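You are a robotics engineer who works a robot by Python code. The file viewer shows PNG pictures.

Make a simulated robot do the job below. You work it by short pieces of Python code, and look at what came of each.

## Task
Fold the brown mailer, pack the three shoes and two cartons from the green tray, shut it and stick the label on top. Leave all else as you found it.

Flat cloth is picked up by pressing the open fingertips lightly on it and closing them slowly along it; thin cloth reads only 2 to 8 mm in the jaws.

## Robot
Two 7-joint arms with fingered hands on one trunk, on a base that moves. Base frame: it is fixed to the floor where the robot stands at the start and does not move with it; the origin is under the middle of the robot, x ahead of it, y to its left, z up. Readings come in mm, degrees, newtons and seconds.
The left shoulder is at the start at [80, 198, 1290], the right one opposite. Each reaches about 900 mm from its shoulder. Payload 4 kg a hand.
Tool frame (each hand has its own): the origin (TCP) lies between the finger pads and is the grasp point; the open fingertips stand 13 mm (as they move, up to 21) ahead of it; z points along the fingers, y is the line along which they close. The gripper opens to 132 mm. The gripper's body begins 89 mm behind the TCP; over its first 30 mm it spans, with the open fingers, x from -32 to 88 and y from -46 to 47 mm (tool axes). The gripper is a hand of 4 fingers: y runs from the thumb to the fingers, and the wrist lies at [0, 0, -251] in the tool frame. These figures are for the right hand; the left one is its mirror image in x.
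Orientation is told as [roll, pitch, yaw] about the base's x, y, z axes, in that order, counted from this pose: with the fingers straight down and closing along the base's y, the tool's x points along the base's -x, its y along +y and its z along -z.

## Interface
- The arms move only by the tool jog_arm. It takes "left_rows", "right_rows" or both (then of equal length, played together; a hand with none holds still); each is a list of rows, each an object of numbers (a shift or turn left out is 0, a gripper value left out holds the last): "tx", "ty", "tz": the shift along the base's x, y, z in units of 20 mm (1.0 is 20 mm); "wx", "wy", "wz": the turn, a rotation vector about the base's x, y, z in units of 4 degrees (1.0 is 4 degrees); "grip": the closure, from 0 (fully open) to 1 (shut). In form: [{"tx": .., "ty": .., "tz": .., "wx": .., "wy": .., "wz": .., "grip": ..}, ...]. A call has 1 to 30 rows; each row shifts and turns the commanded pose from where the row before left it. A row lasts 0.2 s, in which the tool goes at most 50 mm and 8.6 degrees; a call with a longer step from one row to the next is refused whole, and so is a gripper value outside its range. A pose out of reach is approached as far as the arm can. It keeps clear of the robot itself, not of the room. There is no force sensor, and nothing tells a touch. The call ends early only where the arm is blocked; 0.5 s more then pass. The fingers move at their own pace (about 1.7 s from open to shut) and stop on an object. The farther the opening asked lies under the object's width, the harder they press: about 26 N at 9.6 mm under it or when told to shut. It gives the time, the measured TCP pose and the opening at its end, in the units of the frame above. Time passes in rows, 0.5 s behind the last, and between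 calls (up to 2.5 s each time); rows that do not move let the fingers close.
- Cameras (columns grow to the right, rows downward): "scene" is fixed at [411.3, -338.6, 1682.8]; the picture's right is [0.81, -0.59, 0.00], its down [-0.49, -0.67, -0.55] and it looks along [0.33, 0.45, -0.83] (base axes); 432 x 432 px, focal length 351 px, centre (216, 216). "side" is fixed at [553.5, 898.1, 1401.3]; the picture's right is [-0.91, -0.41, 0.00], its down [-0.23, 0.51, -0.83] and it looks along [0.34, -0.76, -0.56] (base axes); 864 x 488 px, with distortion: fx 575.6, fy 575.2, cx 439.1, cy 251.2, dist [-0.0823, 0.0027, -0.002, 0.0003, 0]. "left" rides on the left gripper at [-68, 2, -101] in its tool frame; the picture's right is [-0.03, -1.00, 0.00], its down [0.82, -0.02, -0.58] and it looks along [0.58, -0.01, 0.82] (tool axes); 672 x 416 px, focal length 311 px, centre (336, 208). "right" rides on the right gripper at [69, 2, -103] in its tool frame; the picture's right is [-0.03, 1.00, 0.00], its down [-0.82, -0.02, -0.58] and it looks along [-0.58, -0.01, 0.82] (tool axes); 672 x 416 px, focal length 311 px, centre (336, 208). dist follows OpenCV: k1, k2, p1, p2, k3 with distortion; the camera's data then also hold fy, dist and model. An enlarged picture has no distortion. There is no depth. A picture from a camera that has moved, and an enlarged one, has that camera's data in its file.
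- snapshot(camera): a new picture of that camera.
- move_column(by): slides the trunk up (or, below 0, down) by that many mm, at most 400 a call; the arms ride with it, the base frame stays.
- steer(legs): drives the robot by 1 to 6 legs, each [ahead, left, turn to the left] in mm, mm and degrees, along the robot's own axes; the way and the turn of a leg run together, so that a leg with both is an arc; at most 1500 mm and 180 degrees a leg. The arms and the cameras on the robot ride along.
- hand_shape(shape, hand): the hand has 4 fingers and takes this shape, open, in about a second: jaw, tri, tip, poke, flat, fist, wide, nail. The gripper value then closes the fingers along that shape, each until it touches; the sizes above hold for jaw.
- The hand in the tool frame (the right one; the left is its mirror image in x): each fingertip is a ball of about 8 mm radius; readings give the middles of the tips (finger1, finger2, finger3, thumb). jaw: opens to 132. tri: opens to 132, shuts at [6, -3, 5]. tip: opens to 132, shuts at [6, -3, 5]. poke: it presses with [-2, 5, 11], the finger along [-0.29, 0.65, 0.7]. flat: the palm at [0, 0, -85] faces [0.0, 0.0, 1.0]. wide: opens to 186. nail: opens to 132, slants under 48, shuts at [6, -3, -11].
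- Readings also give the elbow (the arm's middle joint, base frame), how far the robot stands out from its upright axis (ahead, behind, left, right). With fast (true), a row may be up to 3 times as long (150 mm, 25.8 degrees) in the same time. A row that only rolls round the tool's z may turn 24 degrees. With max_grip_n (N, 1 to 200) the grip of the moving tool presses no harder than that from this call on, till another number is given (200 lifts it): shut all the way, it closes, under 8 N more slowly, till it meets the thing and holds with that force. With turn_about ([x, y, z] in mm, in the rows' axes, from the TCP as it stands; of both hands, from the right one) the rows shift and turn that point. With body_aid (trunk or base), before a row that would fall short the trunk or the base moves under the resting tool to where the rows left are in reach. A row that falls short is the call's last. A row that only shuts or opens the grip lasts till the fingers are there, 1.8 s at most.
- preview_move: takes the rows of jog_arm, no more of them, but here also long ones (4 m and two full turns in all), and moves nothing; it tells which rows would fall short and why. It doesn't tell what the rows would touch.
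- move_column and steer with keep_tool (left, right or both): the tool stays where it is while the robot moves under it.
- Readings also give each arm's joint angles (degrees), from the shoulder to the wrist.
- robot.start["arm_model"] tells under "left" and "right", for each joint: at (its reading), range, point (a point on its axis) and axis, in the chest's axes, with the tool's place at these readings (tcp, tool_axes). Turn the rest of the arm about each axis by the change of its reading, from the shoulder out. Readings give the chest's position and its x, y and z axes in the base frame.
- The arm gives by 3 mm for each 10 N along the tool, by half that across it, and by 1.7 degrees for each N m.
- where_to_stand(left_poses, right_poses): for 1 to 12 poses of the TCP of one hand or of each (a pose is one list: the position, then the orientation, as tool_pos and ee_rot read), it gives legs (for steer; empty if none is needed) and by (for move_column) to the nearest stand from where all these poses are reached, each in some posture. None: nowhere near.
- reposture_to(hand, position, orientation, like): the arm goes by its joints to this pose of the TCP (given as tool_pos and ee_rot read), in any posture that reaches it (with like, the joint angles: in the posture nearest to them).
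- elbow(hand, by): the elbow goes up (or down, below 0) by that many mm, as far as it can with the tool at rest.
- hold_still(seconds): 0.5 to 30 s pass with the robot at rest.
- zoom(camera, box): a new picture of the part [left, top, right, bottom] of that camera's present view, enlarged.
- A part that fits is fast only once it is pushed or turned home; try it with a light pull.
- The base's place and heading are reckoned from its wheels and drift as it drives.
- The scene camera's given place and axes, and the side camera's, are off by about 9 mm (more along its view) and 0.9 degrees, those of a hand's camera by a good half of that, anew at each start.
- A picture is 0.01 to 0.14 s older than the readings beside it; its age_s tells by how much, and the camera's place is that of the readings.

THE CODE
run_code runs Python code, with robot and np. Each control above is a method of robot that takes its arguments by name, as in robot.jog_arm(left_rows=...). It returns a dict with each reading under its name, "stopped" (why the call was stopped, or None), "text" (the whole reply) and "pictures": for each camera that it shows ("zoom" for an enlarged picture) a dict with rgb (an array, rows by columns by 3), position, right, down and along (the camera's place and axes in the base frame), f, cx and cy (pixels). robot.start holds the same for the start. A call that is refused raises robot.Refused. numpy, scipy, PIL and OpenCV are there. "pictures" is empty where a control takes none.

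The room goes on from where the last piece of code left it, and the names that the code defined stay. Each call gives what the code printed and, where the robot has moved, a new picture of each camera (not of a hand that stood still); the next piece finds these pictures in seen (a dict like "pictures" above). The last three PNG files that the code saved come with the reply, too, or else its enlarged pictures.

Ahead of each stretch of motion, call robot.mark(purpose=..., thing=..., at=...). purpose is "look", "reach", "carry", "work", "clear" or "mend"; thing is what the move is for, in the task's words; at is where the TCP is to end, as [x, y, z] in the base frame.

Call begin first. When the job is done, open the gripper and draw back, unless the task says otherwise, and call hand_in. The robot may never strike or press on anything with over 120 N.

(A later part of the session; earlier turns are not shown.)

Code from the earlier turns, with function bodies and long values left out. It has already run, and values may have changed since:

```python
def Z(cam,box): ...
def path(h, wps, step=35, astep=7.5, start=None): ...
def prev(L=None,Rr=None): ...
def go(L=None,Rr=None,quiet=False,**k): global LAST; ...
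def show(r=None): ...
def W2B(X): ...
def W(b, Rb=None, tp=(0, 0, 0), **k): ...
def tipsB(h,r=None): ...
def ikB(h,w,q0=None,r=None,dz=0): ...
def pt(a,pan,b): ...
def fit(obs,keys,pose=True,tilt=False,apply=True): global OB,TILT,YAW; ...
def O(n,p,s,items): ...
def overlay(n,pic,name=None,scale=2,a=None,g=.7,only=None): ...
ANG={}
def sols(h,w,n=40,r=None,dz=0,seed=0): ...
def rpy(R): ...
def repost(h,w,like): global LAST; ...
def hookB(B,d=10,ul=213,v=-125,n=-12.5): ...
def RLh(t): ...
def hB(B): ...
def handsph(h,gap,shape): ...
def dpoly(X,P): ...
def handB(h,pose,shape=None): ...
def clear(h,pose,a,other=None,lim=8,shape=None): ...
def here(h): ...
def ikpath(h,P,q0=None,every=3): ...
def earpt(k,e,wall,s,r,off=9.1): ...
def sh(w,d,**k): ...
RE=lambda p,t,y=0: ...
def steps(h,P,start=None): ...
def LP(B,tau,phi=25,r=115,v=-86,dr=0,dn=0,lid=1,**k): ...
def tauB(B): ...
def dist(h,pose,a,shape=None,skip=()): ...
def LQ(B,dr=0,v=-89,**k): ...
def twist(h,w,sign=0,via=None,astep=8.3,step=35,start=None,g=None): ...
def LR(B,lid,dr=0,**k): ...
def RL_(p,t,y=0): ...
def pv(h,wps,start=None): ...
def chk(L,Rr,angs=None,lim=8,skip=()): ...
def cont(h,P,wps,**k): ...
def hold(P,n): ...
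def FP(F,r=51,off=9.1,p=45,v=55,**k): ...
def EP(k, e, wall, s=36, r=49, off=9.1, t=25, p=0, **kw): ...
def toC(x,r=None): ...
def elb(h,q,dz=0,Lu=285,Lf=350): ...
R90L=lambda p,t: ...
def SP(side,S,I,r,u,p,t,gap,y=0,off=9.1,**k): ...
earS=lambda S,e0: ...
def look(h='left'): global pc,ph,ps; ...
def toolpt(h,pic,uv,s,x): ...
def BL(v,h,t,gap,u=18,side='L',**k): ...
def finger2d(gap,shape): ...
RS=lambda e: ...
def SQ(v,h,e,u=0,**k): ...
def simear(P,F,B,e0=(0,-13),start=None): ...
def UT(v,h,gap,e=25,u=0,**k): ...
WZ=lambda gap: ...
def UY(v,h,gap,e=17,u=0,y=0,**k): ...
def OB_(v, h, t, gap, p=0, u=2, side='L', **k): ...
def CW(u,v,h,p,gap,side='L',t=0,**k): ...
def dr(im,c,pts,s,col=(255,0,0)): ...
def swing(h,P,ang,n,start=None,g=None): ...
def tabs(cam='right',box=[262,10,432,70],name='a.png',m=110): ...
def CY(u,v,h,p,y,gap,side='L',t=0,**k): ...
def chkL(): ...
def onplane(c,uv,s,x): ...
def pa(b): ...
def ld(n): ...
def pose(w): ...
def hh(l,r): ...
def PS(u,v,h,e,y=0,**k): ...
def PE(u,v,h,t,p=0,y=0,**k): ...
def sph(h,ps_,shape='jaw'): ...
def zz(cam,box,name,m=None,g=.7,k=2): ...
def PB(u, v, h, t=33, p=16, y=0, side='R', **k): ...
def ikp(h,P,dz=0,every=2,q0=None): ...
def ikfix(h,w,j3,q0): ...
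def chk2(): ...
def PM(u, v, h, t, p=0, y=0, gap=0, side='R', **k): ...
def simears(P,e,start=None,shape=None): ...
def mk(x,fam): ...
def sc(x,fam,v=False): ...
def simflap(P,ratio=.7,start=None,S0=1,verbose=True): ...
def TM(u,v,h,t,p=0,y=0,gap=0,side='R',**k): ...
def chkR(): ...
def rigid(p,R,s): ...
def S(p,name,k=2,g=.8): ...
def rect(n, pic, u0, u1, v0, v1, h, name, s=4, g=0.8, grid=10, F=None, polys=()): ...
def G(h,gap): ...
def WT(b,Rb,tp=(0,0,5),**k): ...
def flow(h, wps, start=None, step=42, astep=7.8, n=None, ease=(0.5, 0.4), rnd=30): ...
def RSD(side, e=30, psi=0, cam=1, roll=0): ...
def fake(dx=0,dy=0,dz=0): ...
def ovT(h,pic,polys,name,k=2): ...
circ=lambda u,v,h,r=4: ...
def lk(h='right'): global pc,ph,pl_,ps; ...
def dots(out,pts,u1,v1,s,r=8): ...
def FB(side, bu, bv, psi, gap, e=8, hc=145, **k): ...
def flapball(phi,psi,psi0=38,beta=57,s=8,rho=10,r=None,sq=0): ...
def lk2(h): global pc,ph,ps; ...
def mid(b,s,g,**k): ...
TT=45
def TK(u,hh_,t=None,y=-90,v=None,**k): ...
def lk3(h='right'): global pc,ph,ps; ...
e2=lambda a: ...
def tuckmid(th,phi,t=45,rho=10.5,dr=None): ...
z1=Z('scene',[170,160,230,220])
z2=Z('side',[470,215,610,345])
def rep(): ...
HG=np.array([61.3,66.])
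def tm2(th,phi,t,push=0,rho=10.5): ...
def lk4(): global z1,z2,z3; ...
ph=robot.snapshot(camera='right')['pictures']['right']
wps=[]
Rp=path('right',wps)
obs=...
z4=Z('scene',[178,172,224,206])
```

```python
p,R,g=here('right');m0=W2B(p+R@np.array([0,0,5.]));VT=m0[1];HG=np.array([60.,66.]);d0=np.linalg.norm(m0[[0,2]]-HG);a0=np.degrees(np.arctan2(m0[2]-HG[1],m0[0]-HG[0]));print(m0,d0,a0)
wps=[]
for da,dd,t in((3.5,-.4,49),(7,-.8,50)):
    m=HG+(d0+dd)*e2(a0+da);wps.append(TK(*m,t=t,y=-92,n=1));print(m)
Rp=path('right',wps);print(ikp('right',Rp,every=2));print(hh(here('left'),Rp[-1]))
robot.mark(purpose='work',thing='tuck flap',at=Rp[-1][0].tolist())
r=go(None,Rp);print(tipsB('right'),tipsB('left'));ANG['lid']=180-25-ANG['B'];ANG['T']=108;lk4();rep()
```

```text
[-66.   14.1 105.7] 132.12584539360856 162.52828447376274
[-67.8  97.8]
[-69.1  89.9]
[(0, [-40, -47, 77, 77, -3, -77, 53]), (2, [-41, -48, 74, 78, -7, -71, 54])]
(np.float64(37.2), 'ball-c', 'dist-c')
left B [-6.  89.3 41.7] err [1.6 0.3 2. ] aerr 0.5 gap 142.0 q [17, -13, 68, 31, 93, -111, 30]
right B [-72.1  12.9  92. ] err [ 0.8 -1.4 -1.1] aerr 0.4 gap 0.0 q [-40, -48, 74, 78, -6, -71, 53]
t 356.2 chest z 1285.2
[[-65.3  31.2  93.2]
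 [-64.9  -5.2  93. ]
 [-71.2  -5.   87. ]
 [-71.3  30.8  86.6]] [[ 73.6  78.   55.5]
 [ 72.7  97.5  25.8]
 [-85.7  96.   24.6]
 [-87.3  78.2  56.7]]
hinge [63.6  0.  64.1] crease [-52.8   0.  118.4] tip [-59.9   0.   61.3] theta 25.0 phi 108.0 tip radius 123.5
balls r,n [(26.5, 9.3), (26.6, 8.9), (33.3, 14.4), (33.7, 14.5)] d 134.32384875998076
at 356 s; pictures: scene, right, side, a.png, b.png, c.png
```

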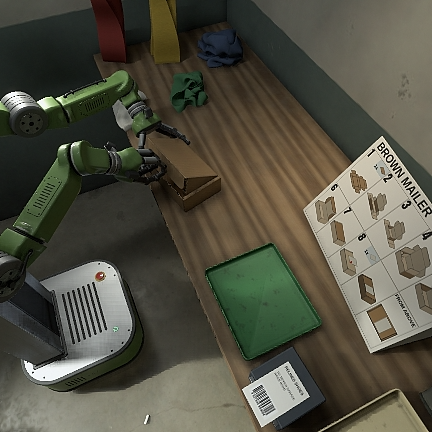

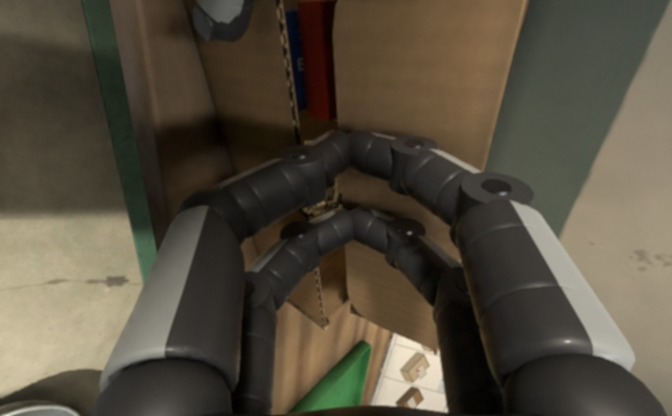

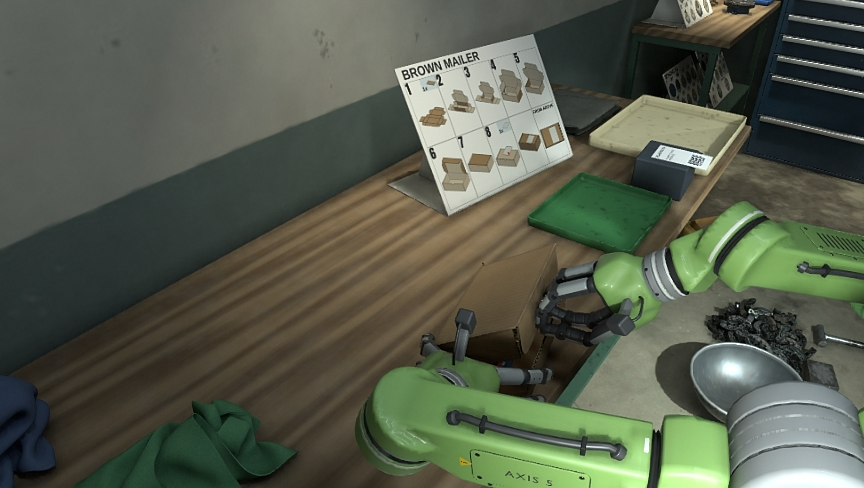

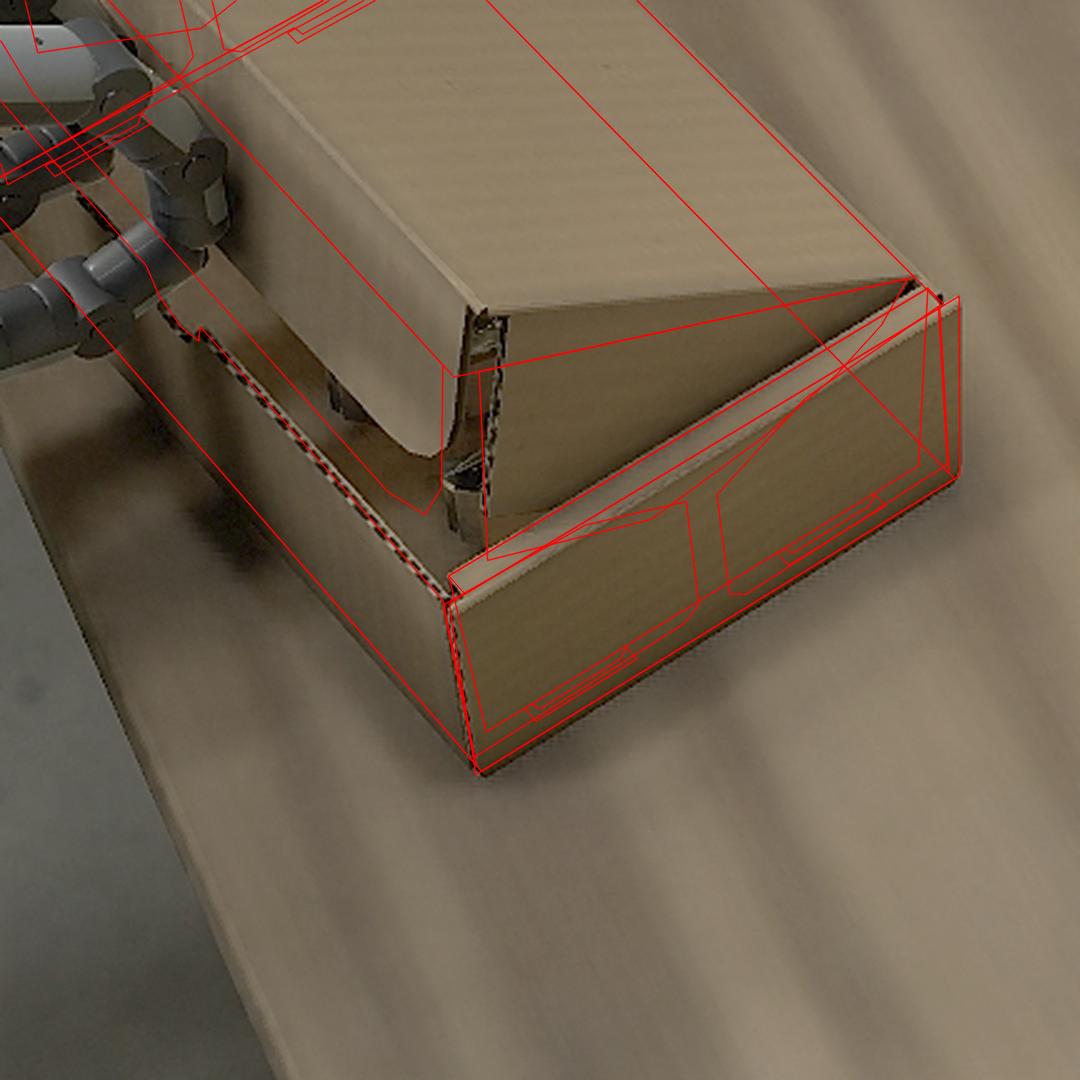

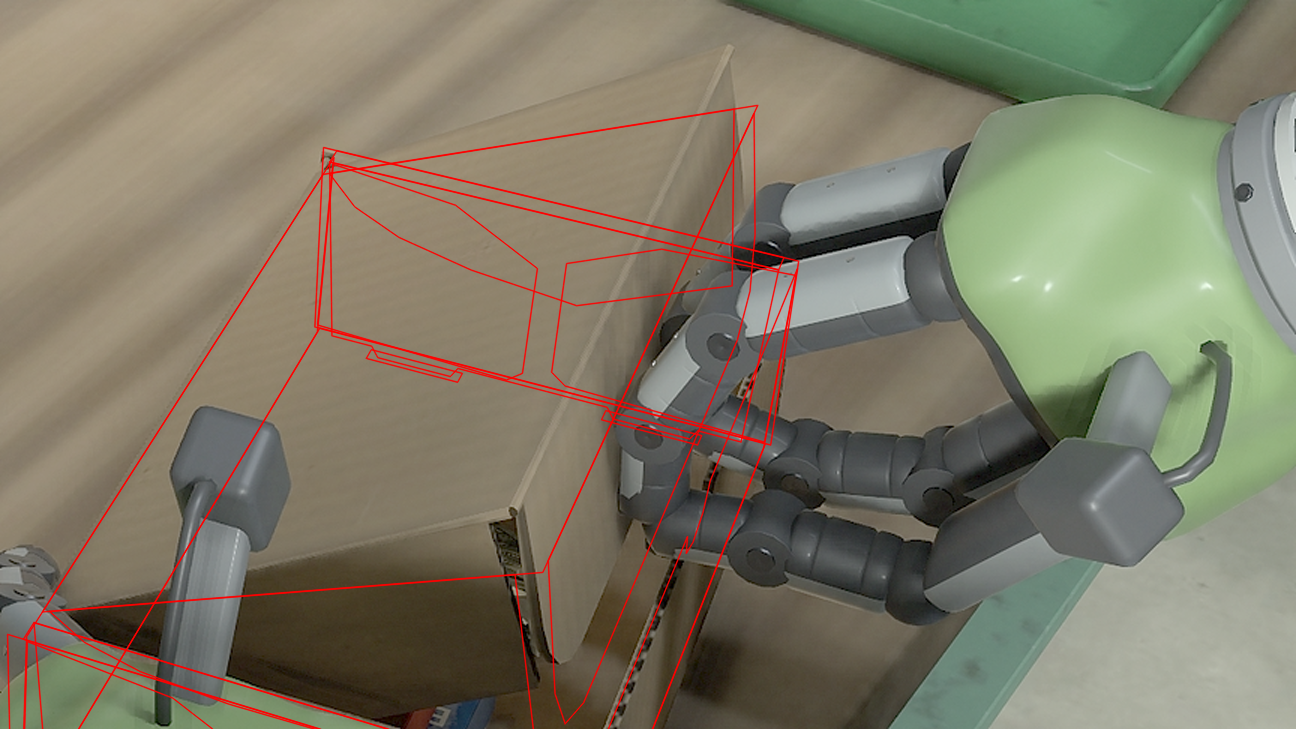

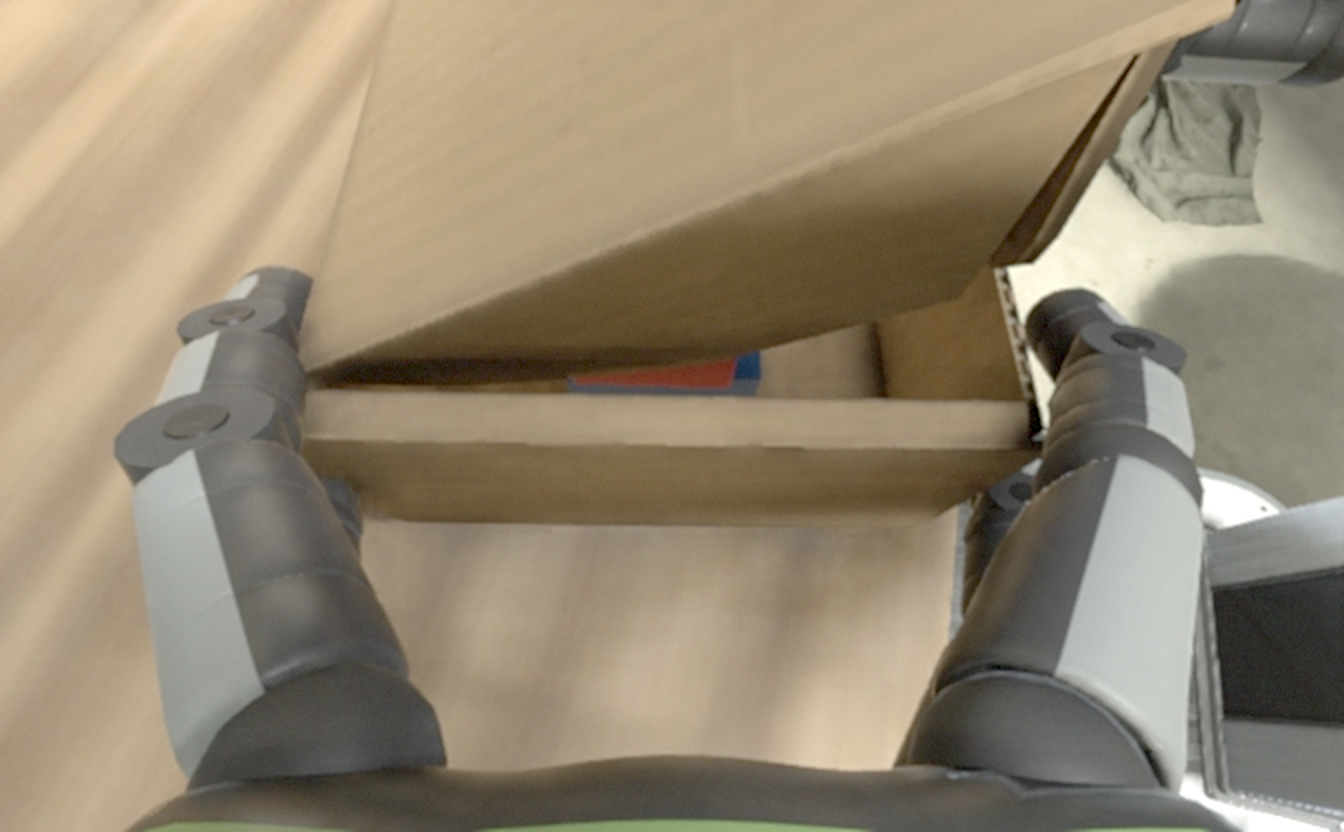

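```python
import inspect
print(ANG)
lk4()
```

```text
{'F': np.float64(88.39286007125804), 'SR': 90, 'IR': 180, 'eBR': 90, 'dR': np.float64(87.65388558402097), 'eFR': 90, 'B': np.float64(92.17231212657593), 'lid': np.float64(62.82768787342407), 'dL': np.float64(103.11481809735628), 'eBL': 90, 'T': 108, 'eFL': 90, 'SL': np.float64(89.95413727470763), 'IL': 180}
at 356 s; pictures: a.png, b.png, c.png
```

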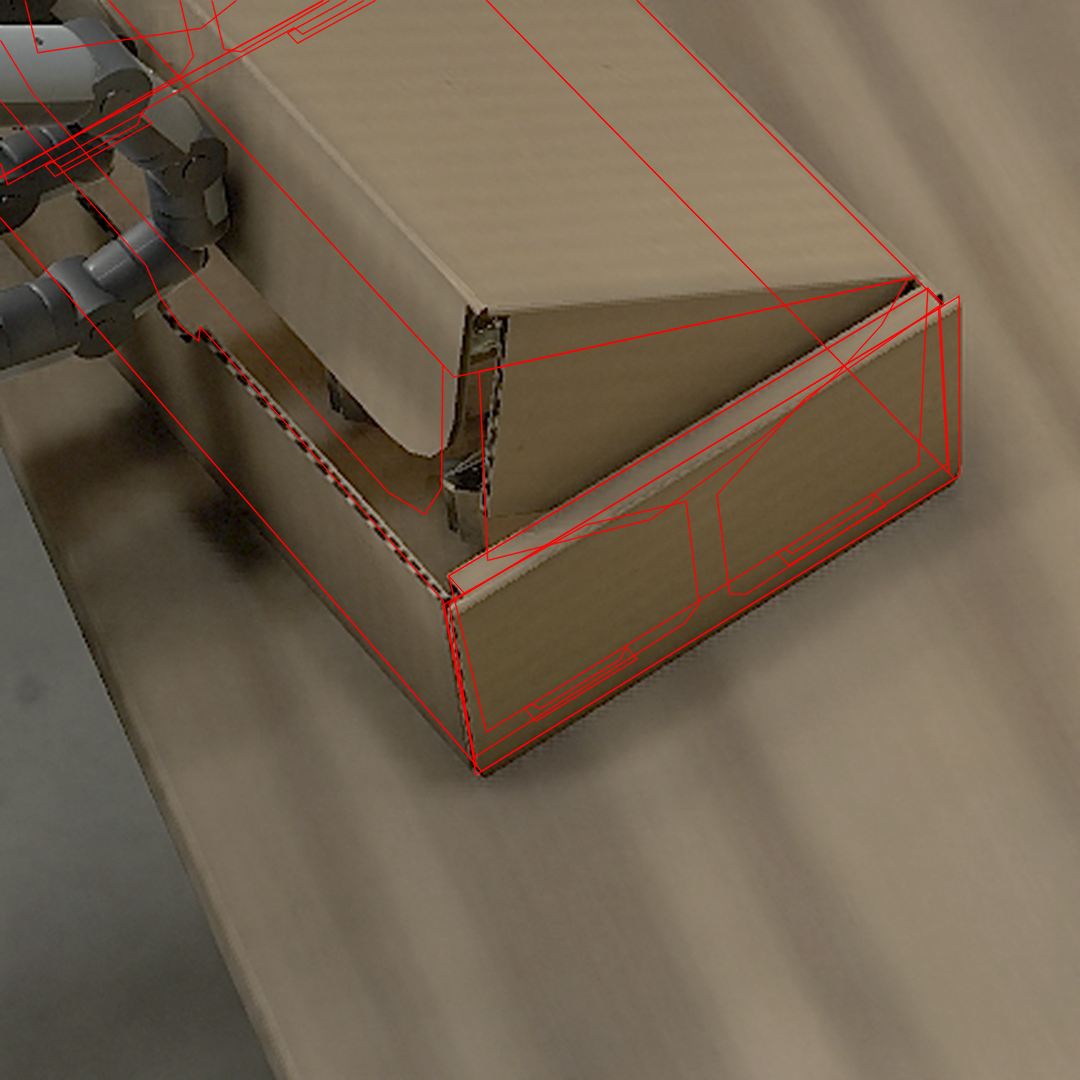

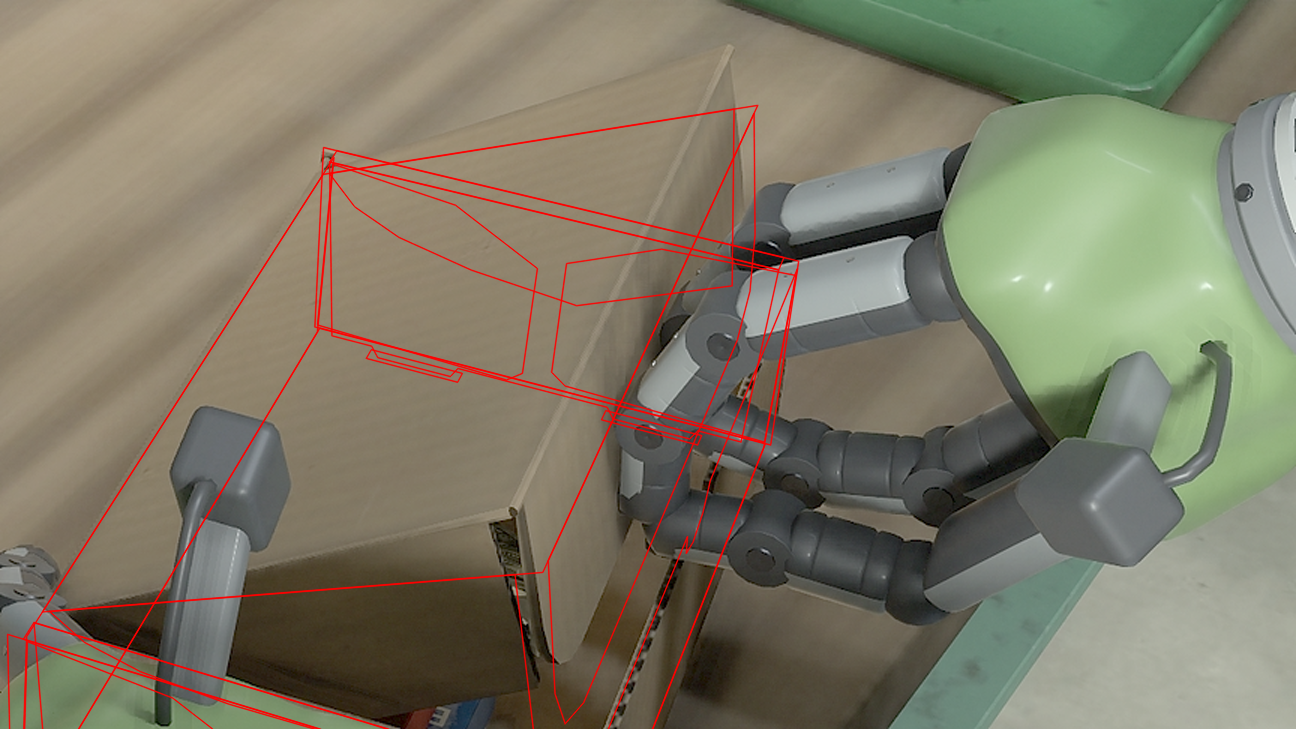

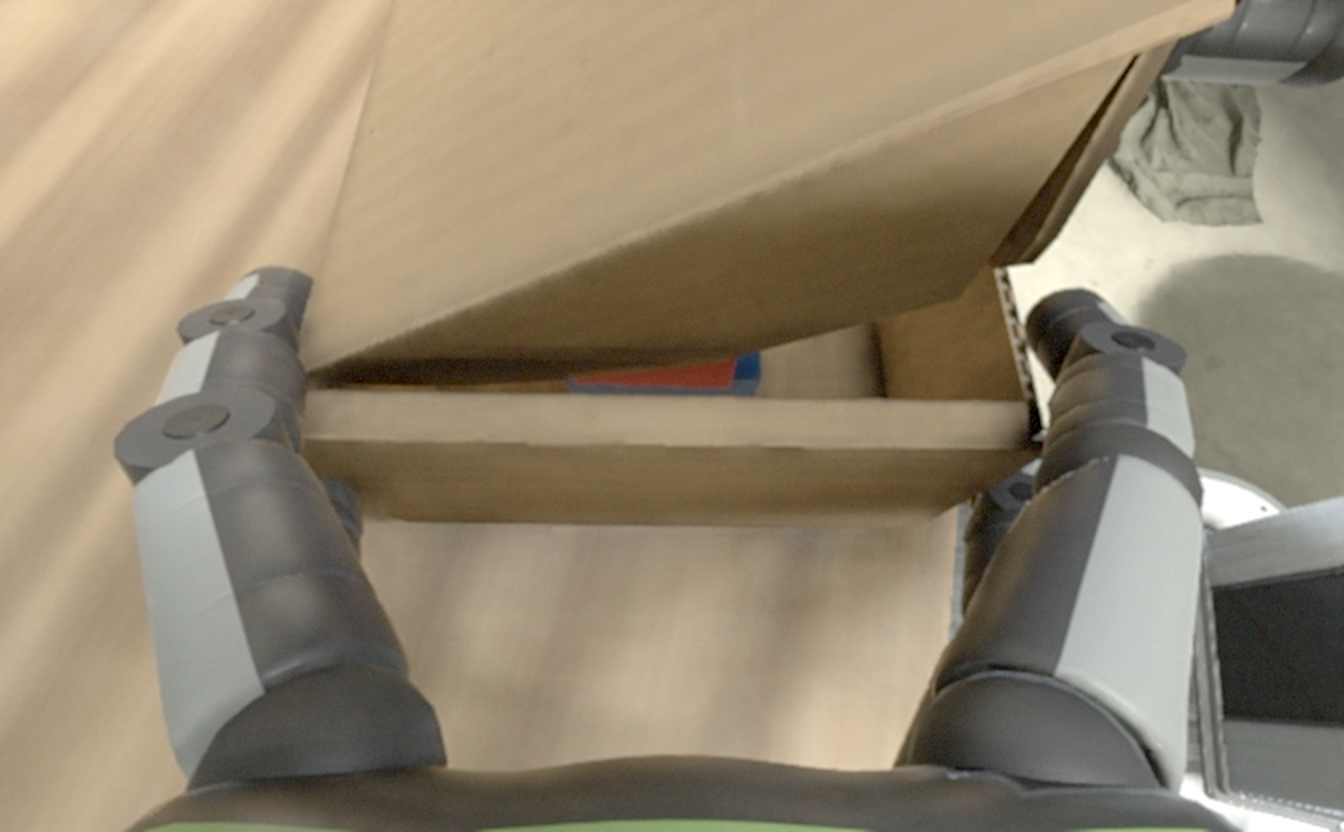

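```python
obs=O('scene',z1,2.5,[('lid',(257.5,-96),(484,313)),('T',(315,-72),(385,428))])+O('side',z2,1.5,[('lid',(257.5,96),(512,512)),('lid',(257.5,-96),(729,47)),('T',(315,72),(575,650))])
fit(obs,['lid','T'],pose=False)
rep()
print(tipsB('right'),tipsB('left'))
show()
overlay('scene',z1,'a.png',2.5,g=.55);overlay('side',z2,'b.png',1.5,g=.55)
z4=robot.snapshot(camera='right')['pictures']['right'];overlay('right',z4,'c.png',2,g=.55)
```

```text
T [108.    9.1] yaw-T 13.2 tilt [-0.  0. -0.] {'lid': 55.0, 'T': 109.6}
res [0.9 2.3 0.9 1.  1.1]
hinge [63.6  0.  64.1] crease [-44.4   0.  133.7] tip [-57.5   0.   77.7] theta 32.8 phi 109.6 tip radius 121.9
balls r,n [(44.2, 11.1), (44.3, 10.7), (51.6, 15.4), (52.0, 15.5)] d 134.3238859574335
[[-65.3  31.2  93.2]
 [-64.9  -5.2  93. ]
 [-71.2  -5.   87. ]
 [-71.3  30.8  86.6]] [[ 73.6  78.   55.5]
 [ 72.7  97.5  25.8]
 [-85.7  96.   24.6]
 [-87.3  78.2  56.7]]
left B [-6.  89.3 41.7] err [1.6 0.3 2. ] aerr 0.5 gap 142.0 q [17, -13, 68, 31, 93, -111, 30]
right B [-72.1  12.9  92. ] err [ 0.8 -1.4 -1.1] aerr 0.4 gap 0.0 q [-40, -48, 74, 78, -6, -71, 53]
t 356.2 chest z 1285.2
at 356 s; pictures: a.png, b.png, c.png
```

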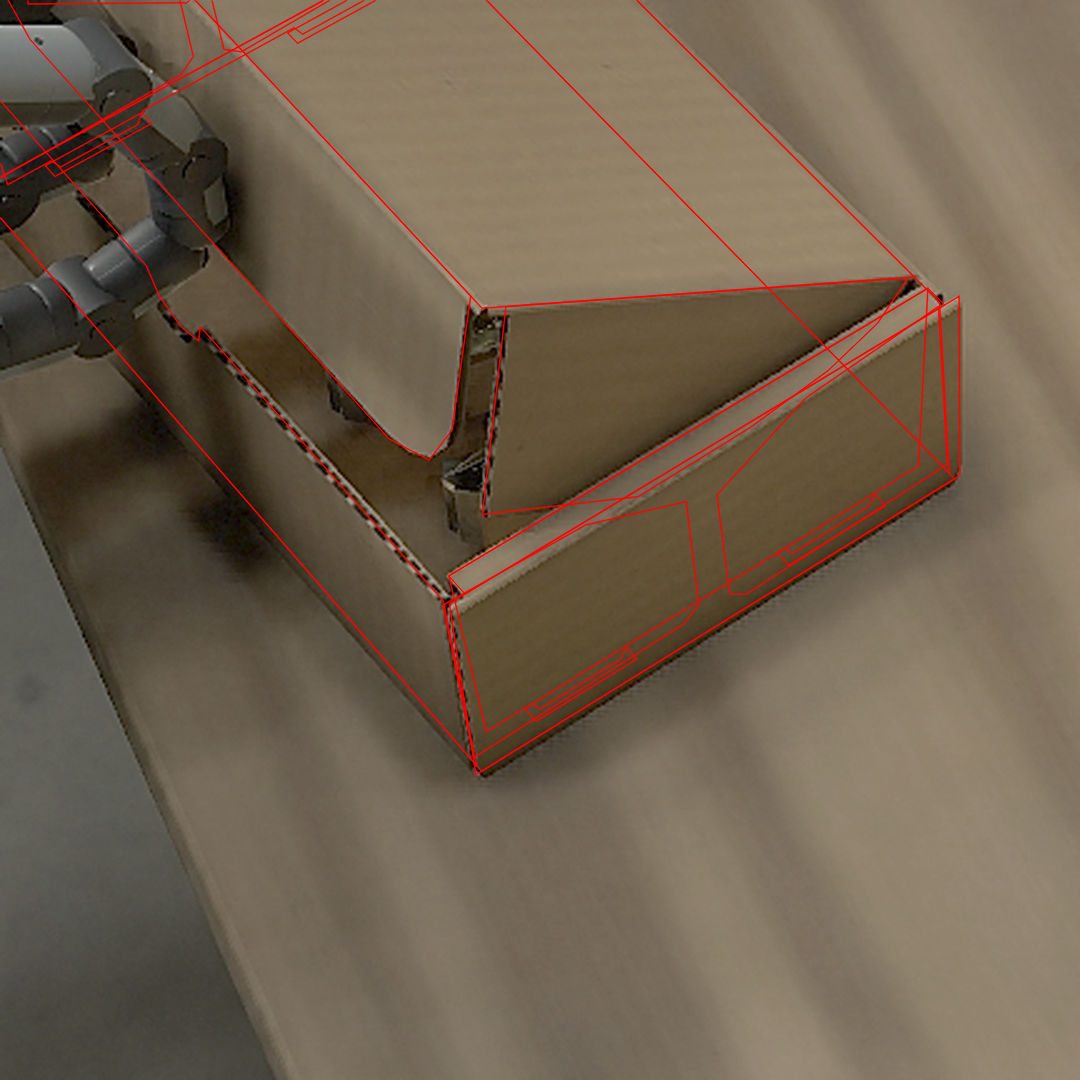

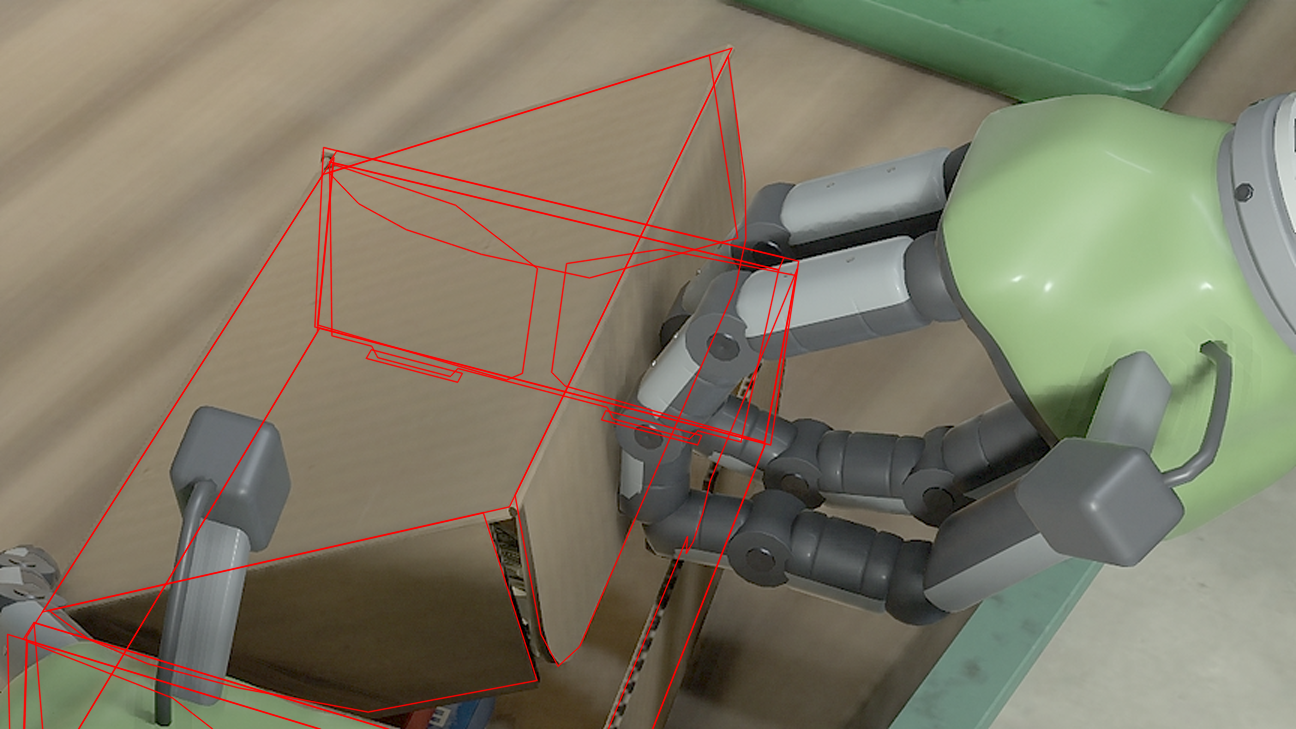

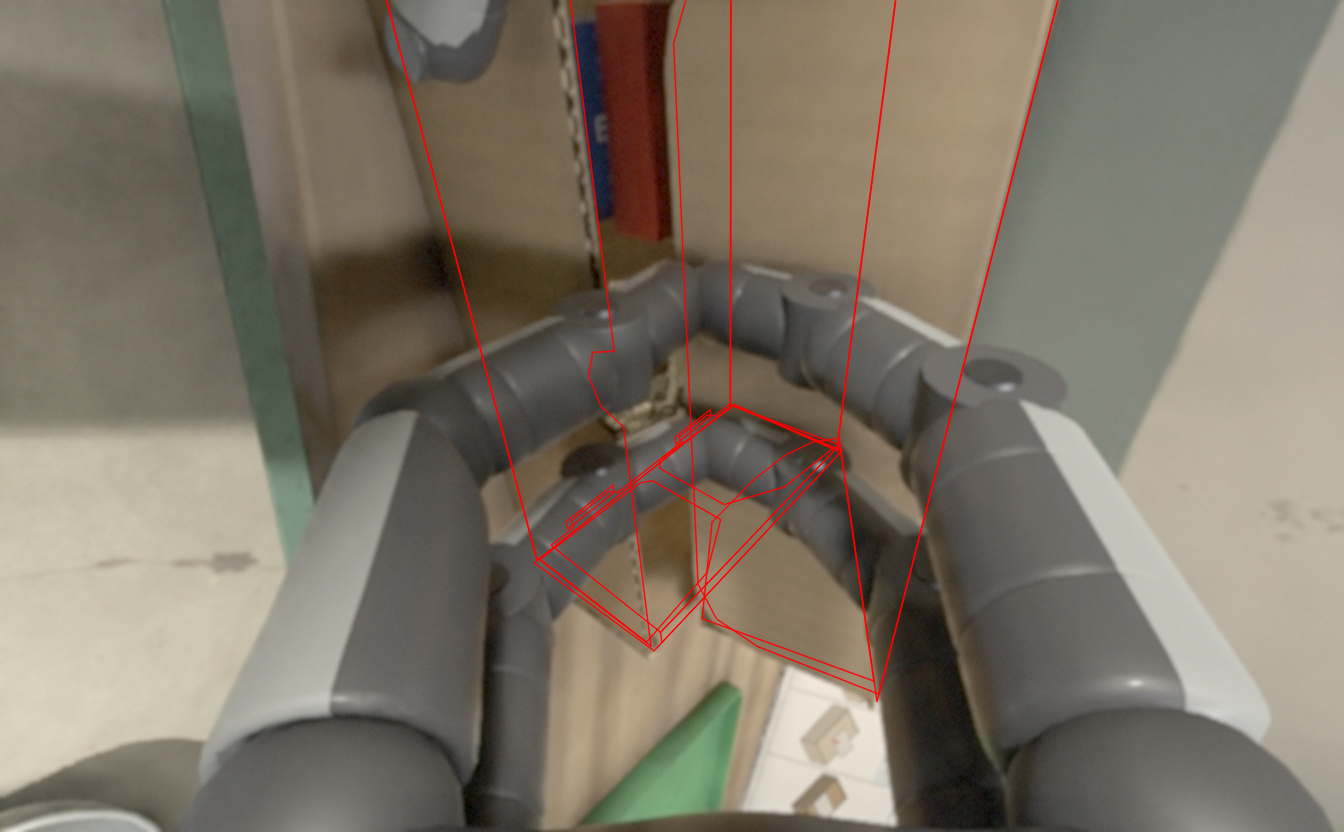

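```python
print(HG,VT,TT)
def WGp(th,phi,r=35,s=22,rho=10,dF=0,dR=0,off=(3.,-.5)):
    a=e2(180-th);b=e2(180-th+phi);cr=HG+128.5*a
    rear=cr-s*a+(rho+dR)*e2(90-th);front=cr+r*b+(rho+dF)*e2(90-th+phi)
    d=rear-front;return (rear+front)/2-np.array(off),np.degrees(np.arctan2(d[1],d[0])),np.linalg.norm(d)-16,front,rear
def TG(u,hh_,t,gap,y=-92,v=None,**k):
    return W((u,VT if v is None else v,hh_),RE(0,t,y),(0,0,5),g=G('right',gap),**k)
for th,ph in[(60,75),(50,95),(42,107),(33,107),(24,107),(22,107)]:print(th,ph,WGp(th,ph))
wr=[TG(-95,103,48,0,r=25),TG(-96,172,26,20,r=35),TG(-50,213,4,55)]
Rr=flow('right',wr);print(len(Rr));prev(None,Rr)
for a in[(45,80),(55,75),(65,70)]:
    print(a);chk(None,Rr[2:],[dict(lid=180-ANG['B']-a[0],T=a[1])],lim=3)
m,t,gp,_,_=WGp(60,75);m2,t2,gp2,_,_=WGp(42,107);m3,t3,gp3,_,_=WGp(22,107)
print(pv('right',wr+[TG(*m,t,gp),TG(*m2,t2,gp2),TG(*m3,t3,gp3)]))
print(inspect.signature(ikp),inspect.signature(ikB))
```

```text
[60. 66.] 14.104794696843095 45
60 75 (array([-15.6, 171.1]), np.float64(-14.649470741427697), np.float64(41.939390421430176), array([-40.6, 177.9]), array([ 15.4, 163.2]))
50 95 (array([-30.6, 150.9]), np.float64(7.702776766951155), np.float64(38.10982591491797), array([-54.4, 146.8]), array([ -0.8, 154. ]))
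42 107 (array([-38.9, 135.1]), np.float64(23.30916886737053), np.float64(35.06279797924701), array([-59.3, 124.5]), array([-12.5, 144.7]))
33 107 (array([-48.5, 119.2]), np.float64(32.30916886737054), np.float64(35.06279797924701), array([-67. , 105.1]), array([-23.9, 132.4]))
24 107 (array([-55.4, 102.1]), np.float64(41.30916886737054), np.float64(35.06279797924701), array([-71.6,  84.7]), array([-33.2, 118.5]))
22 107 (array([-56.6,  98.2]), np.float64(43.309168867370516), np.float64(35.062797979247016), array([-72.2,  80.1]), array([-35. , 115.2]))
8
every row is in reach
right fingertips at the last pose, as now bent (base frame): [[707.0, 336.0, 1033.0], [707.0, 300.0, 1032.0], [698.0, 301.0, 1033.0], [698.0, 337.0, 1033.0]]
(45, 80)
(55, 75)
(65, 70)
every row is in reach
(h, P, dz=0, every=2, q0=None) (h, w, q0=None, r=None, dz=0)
at 356 s; pictures: scene, side
```

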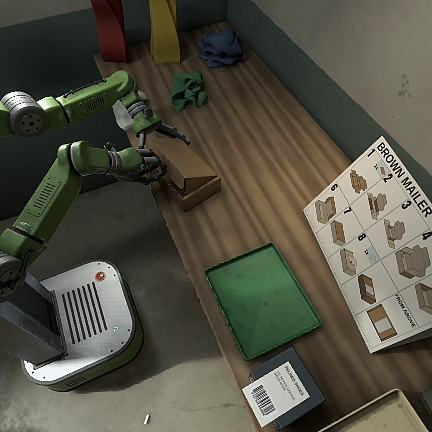

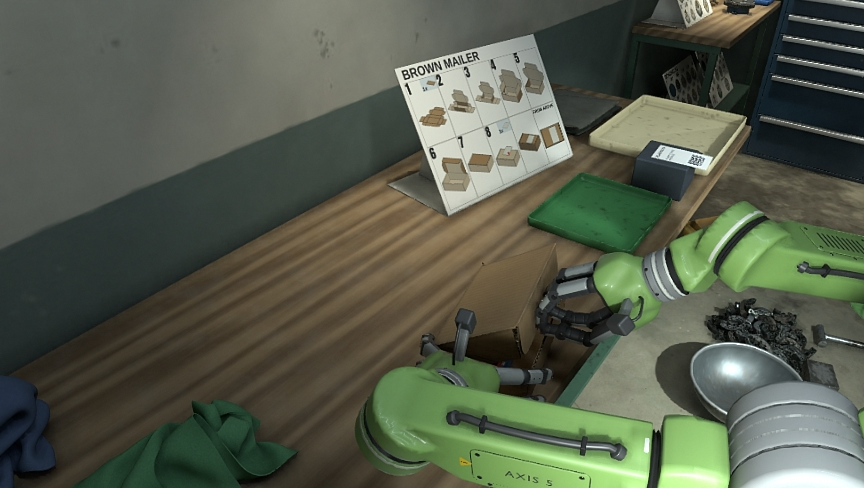

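```python
wr=[TG(-95,106,47,0,r=30),TG(-98,160,30,25,r=25),TG(-80,187,17,55)]
Rr=flow('right',wr,step=30);print(len(Rr))
robot.mark(purpose='mend',thing='lid of the brown mailer',at=wr[-1]['p'].round().tolist())
go(None,Rr)
ANG.update(lid=180-ANG['B']-55,T=78)
z1=Z('scene',[140,125,240,225]);overlay('scene',z1,'a.png',2.5,g=.55)
z2=Z('side',[450,195,630,365]);overlay('side',z2,'b.png',1.5,g=.55)
z3=robot.snapshot(camera='left')['pictures']['left'];S(z3,'c.png',2,.55)
```

```text
6
left B [-7.2 90.5 42.8] err [0.4 1.5 3.1] aerr 0.4 gap 140.3 q [17, -12, 65, 33, 94, -111, 30]
right B [-79.3  13.  190.1] err [ 2.1 -1.1 -1.7] aerr 0.2 gap 47.1 q [-32, -21, 92, 53, 45, -137, 71]
t 357.9 chest z 1292.2
at 358 s; pictures: scene, right, left, side, a.png, b.png, c.png
```

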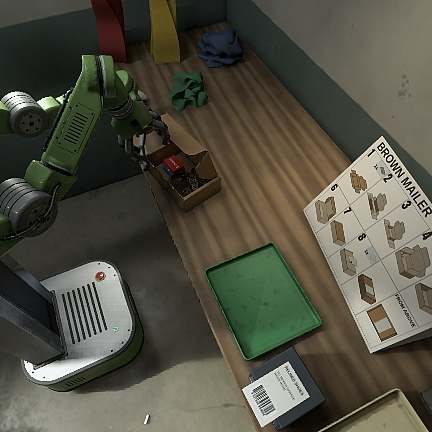

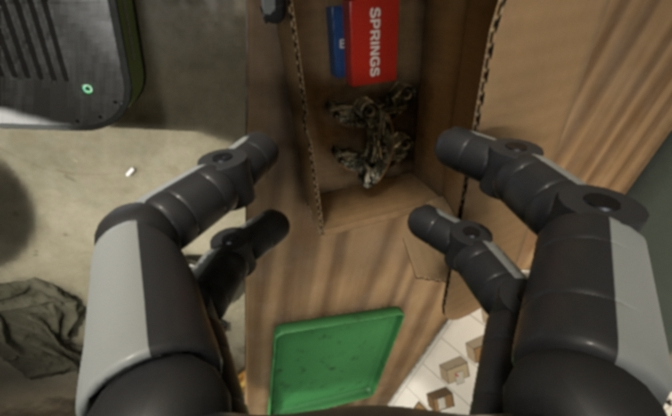

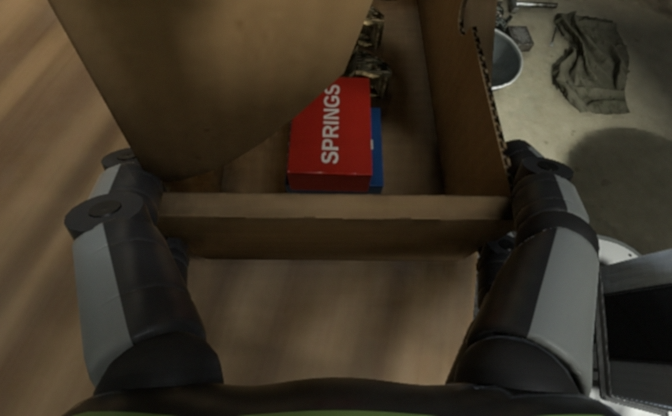

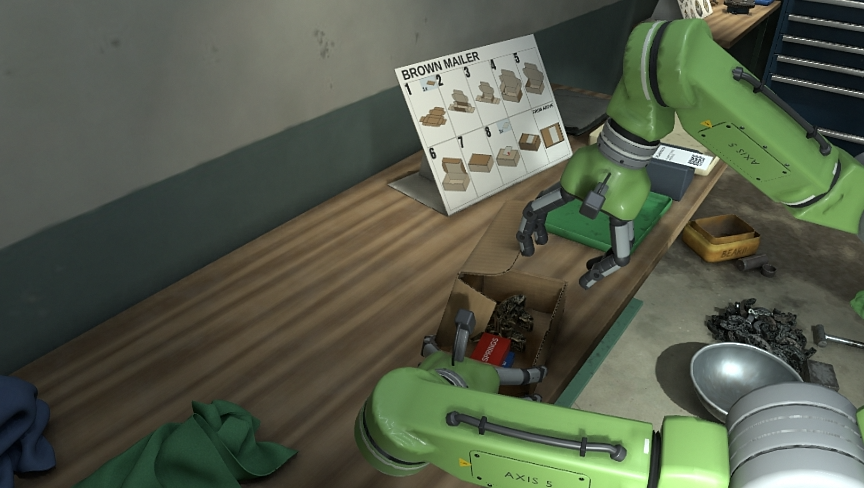

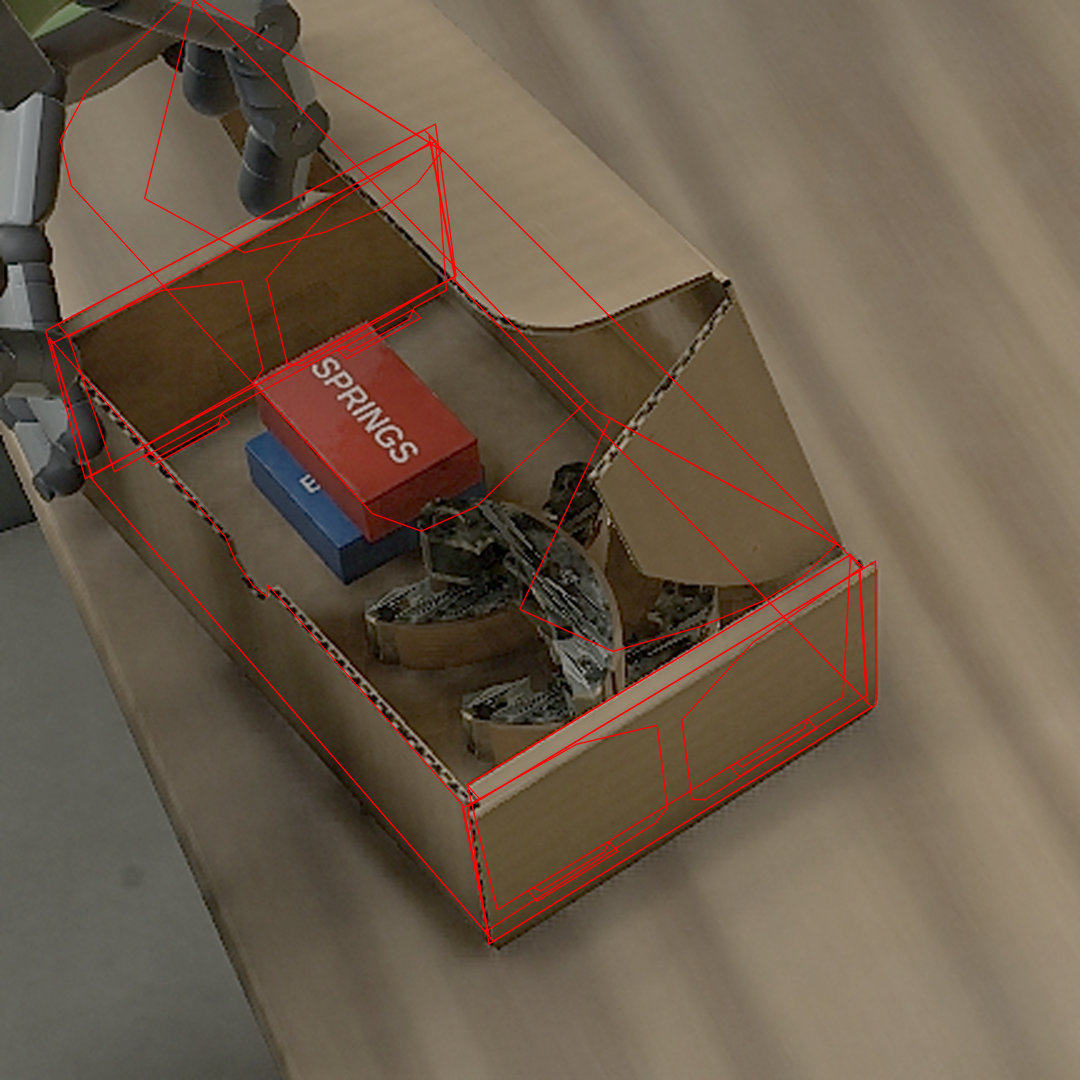

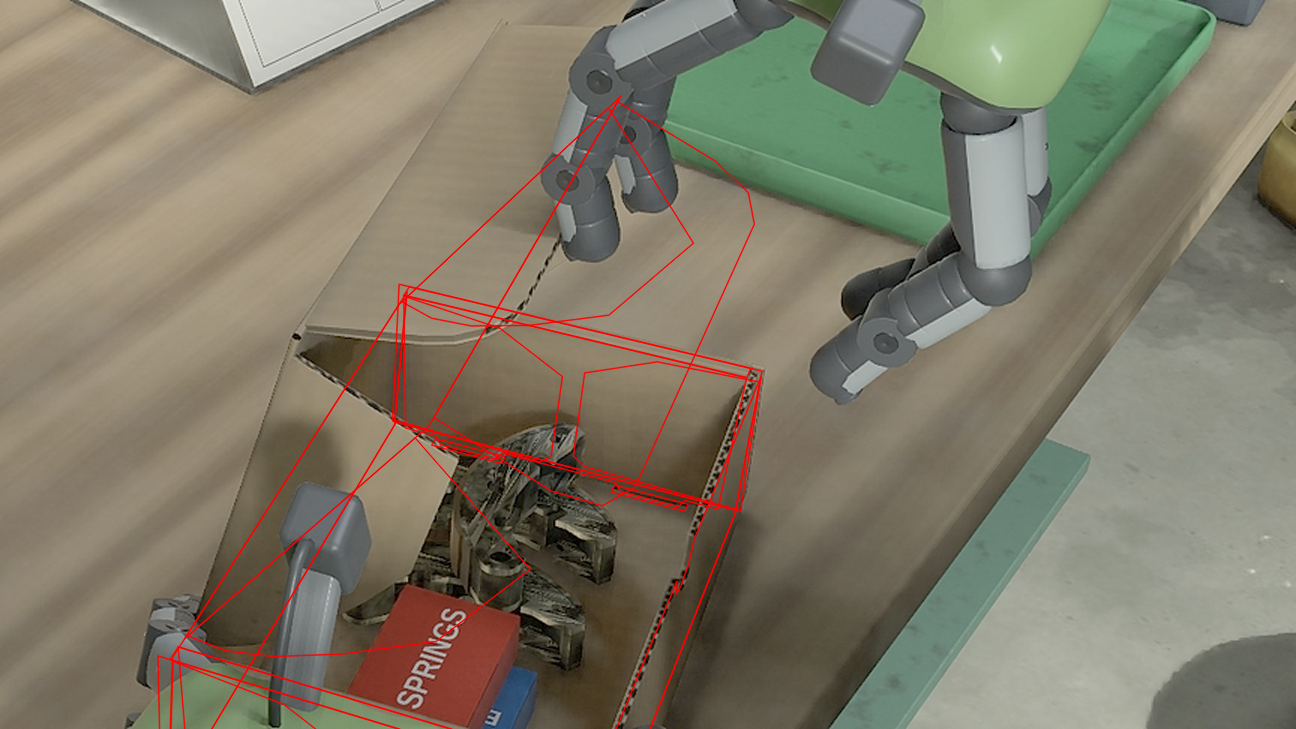

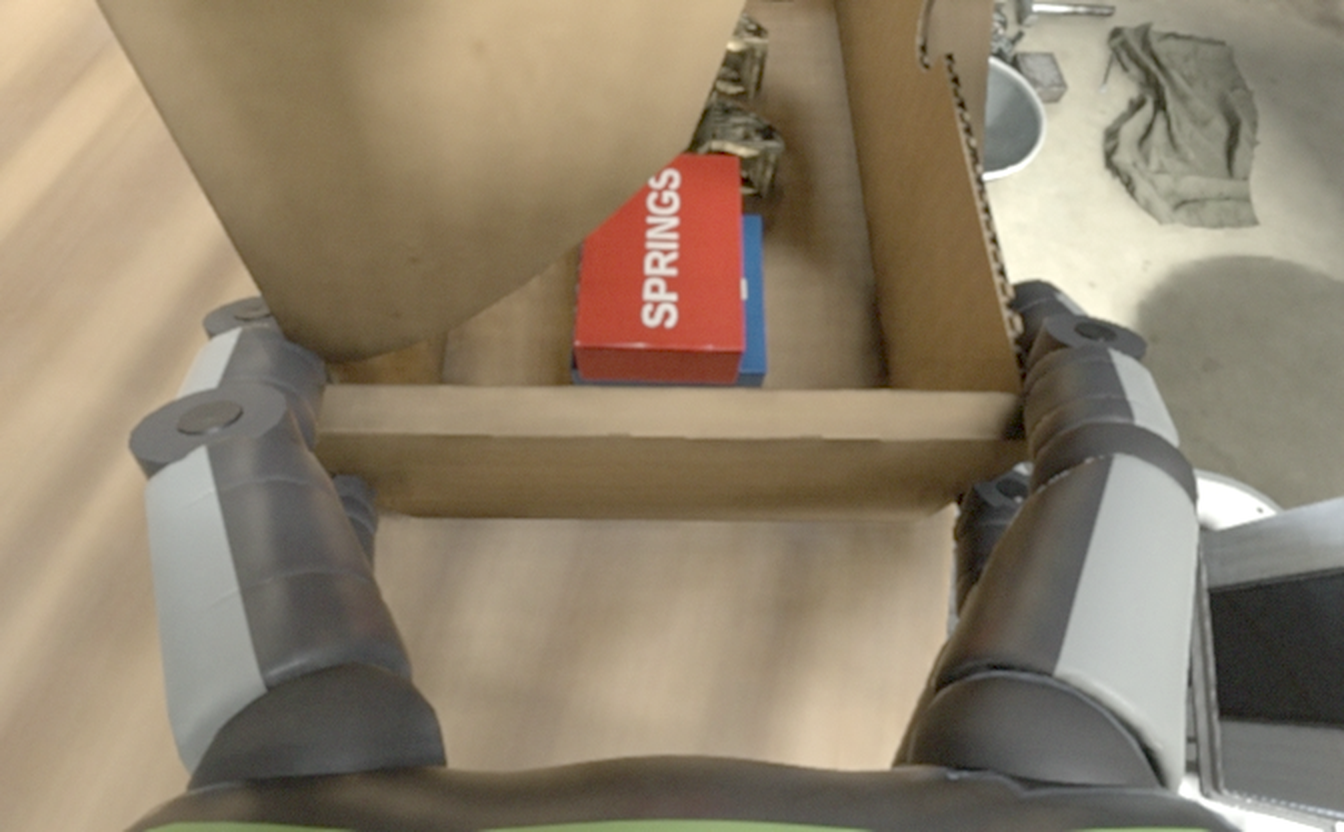

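```python
obs=O('scene',z1,2.5,[('lid',(257.5,-96),(727,281)),('T',(315,-72),(478,303))])+O('side',z2,1.5,[('lid',(257.5,96),(297,336)),('lid',(257.5,-96),(500,22)),('T',(315,72),(510,318))])
fit(obs,['lid','T'],pose=False)
rep()
overlay('scene',z1,'a.png',2.5,g=.55);overlay('side',z2,'b.png',1.5,g=.55)
z5=Z('side',[470,110,570,180]);S(z5,'c.png',1.5,.9)
```

```text
T [108.    9.1] yaw-T 13.2 tilt [-0.  0. -0.] {'lid': 12.3, 'T': 68.4}
res [0.6 1.3 2.4 1.7 2.1]
hinge [63.6  0.  64.1] crease [ 31.6   0.  188.5] tip [-25.5   0.  195.7] theta 75.6 phi 68.4 tip radius 158.9
balls r,n [(78.0, -4.1), (79.3, -4.6), (136.3, -29.2), (137.3, -31.0)] d 185.6635463356723
at 358 s; pictures: a.png, b.png, c.png
```

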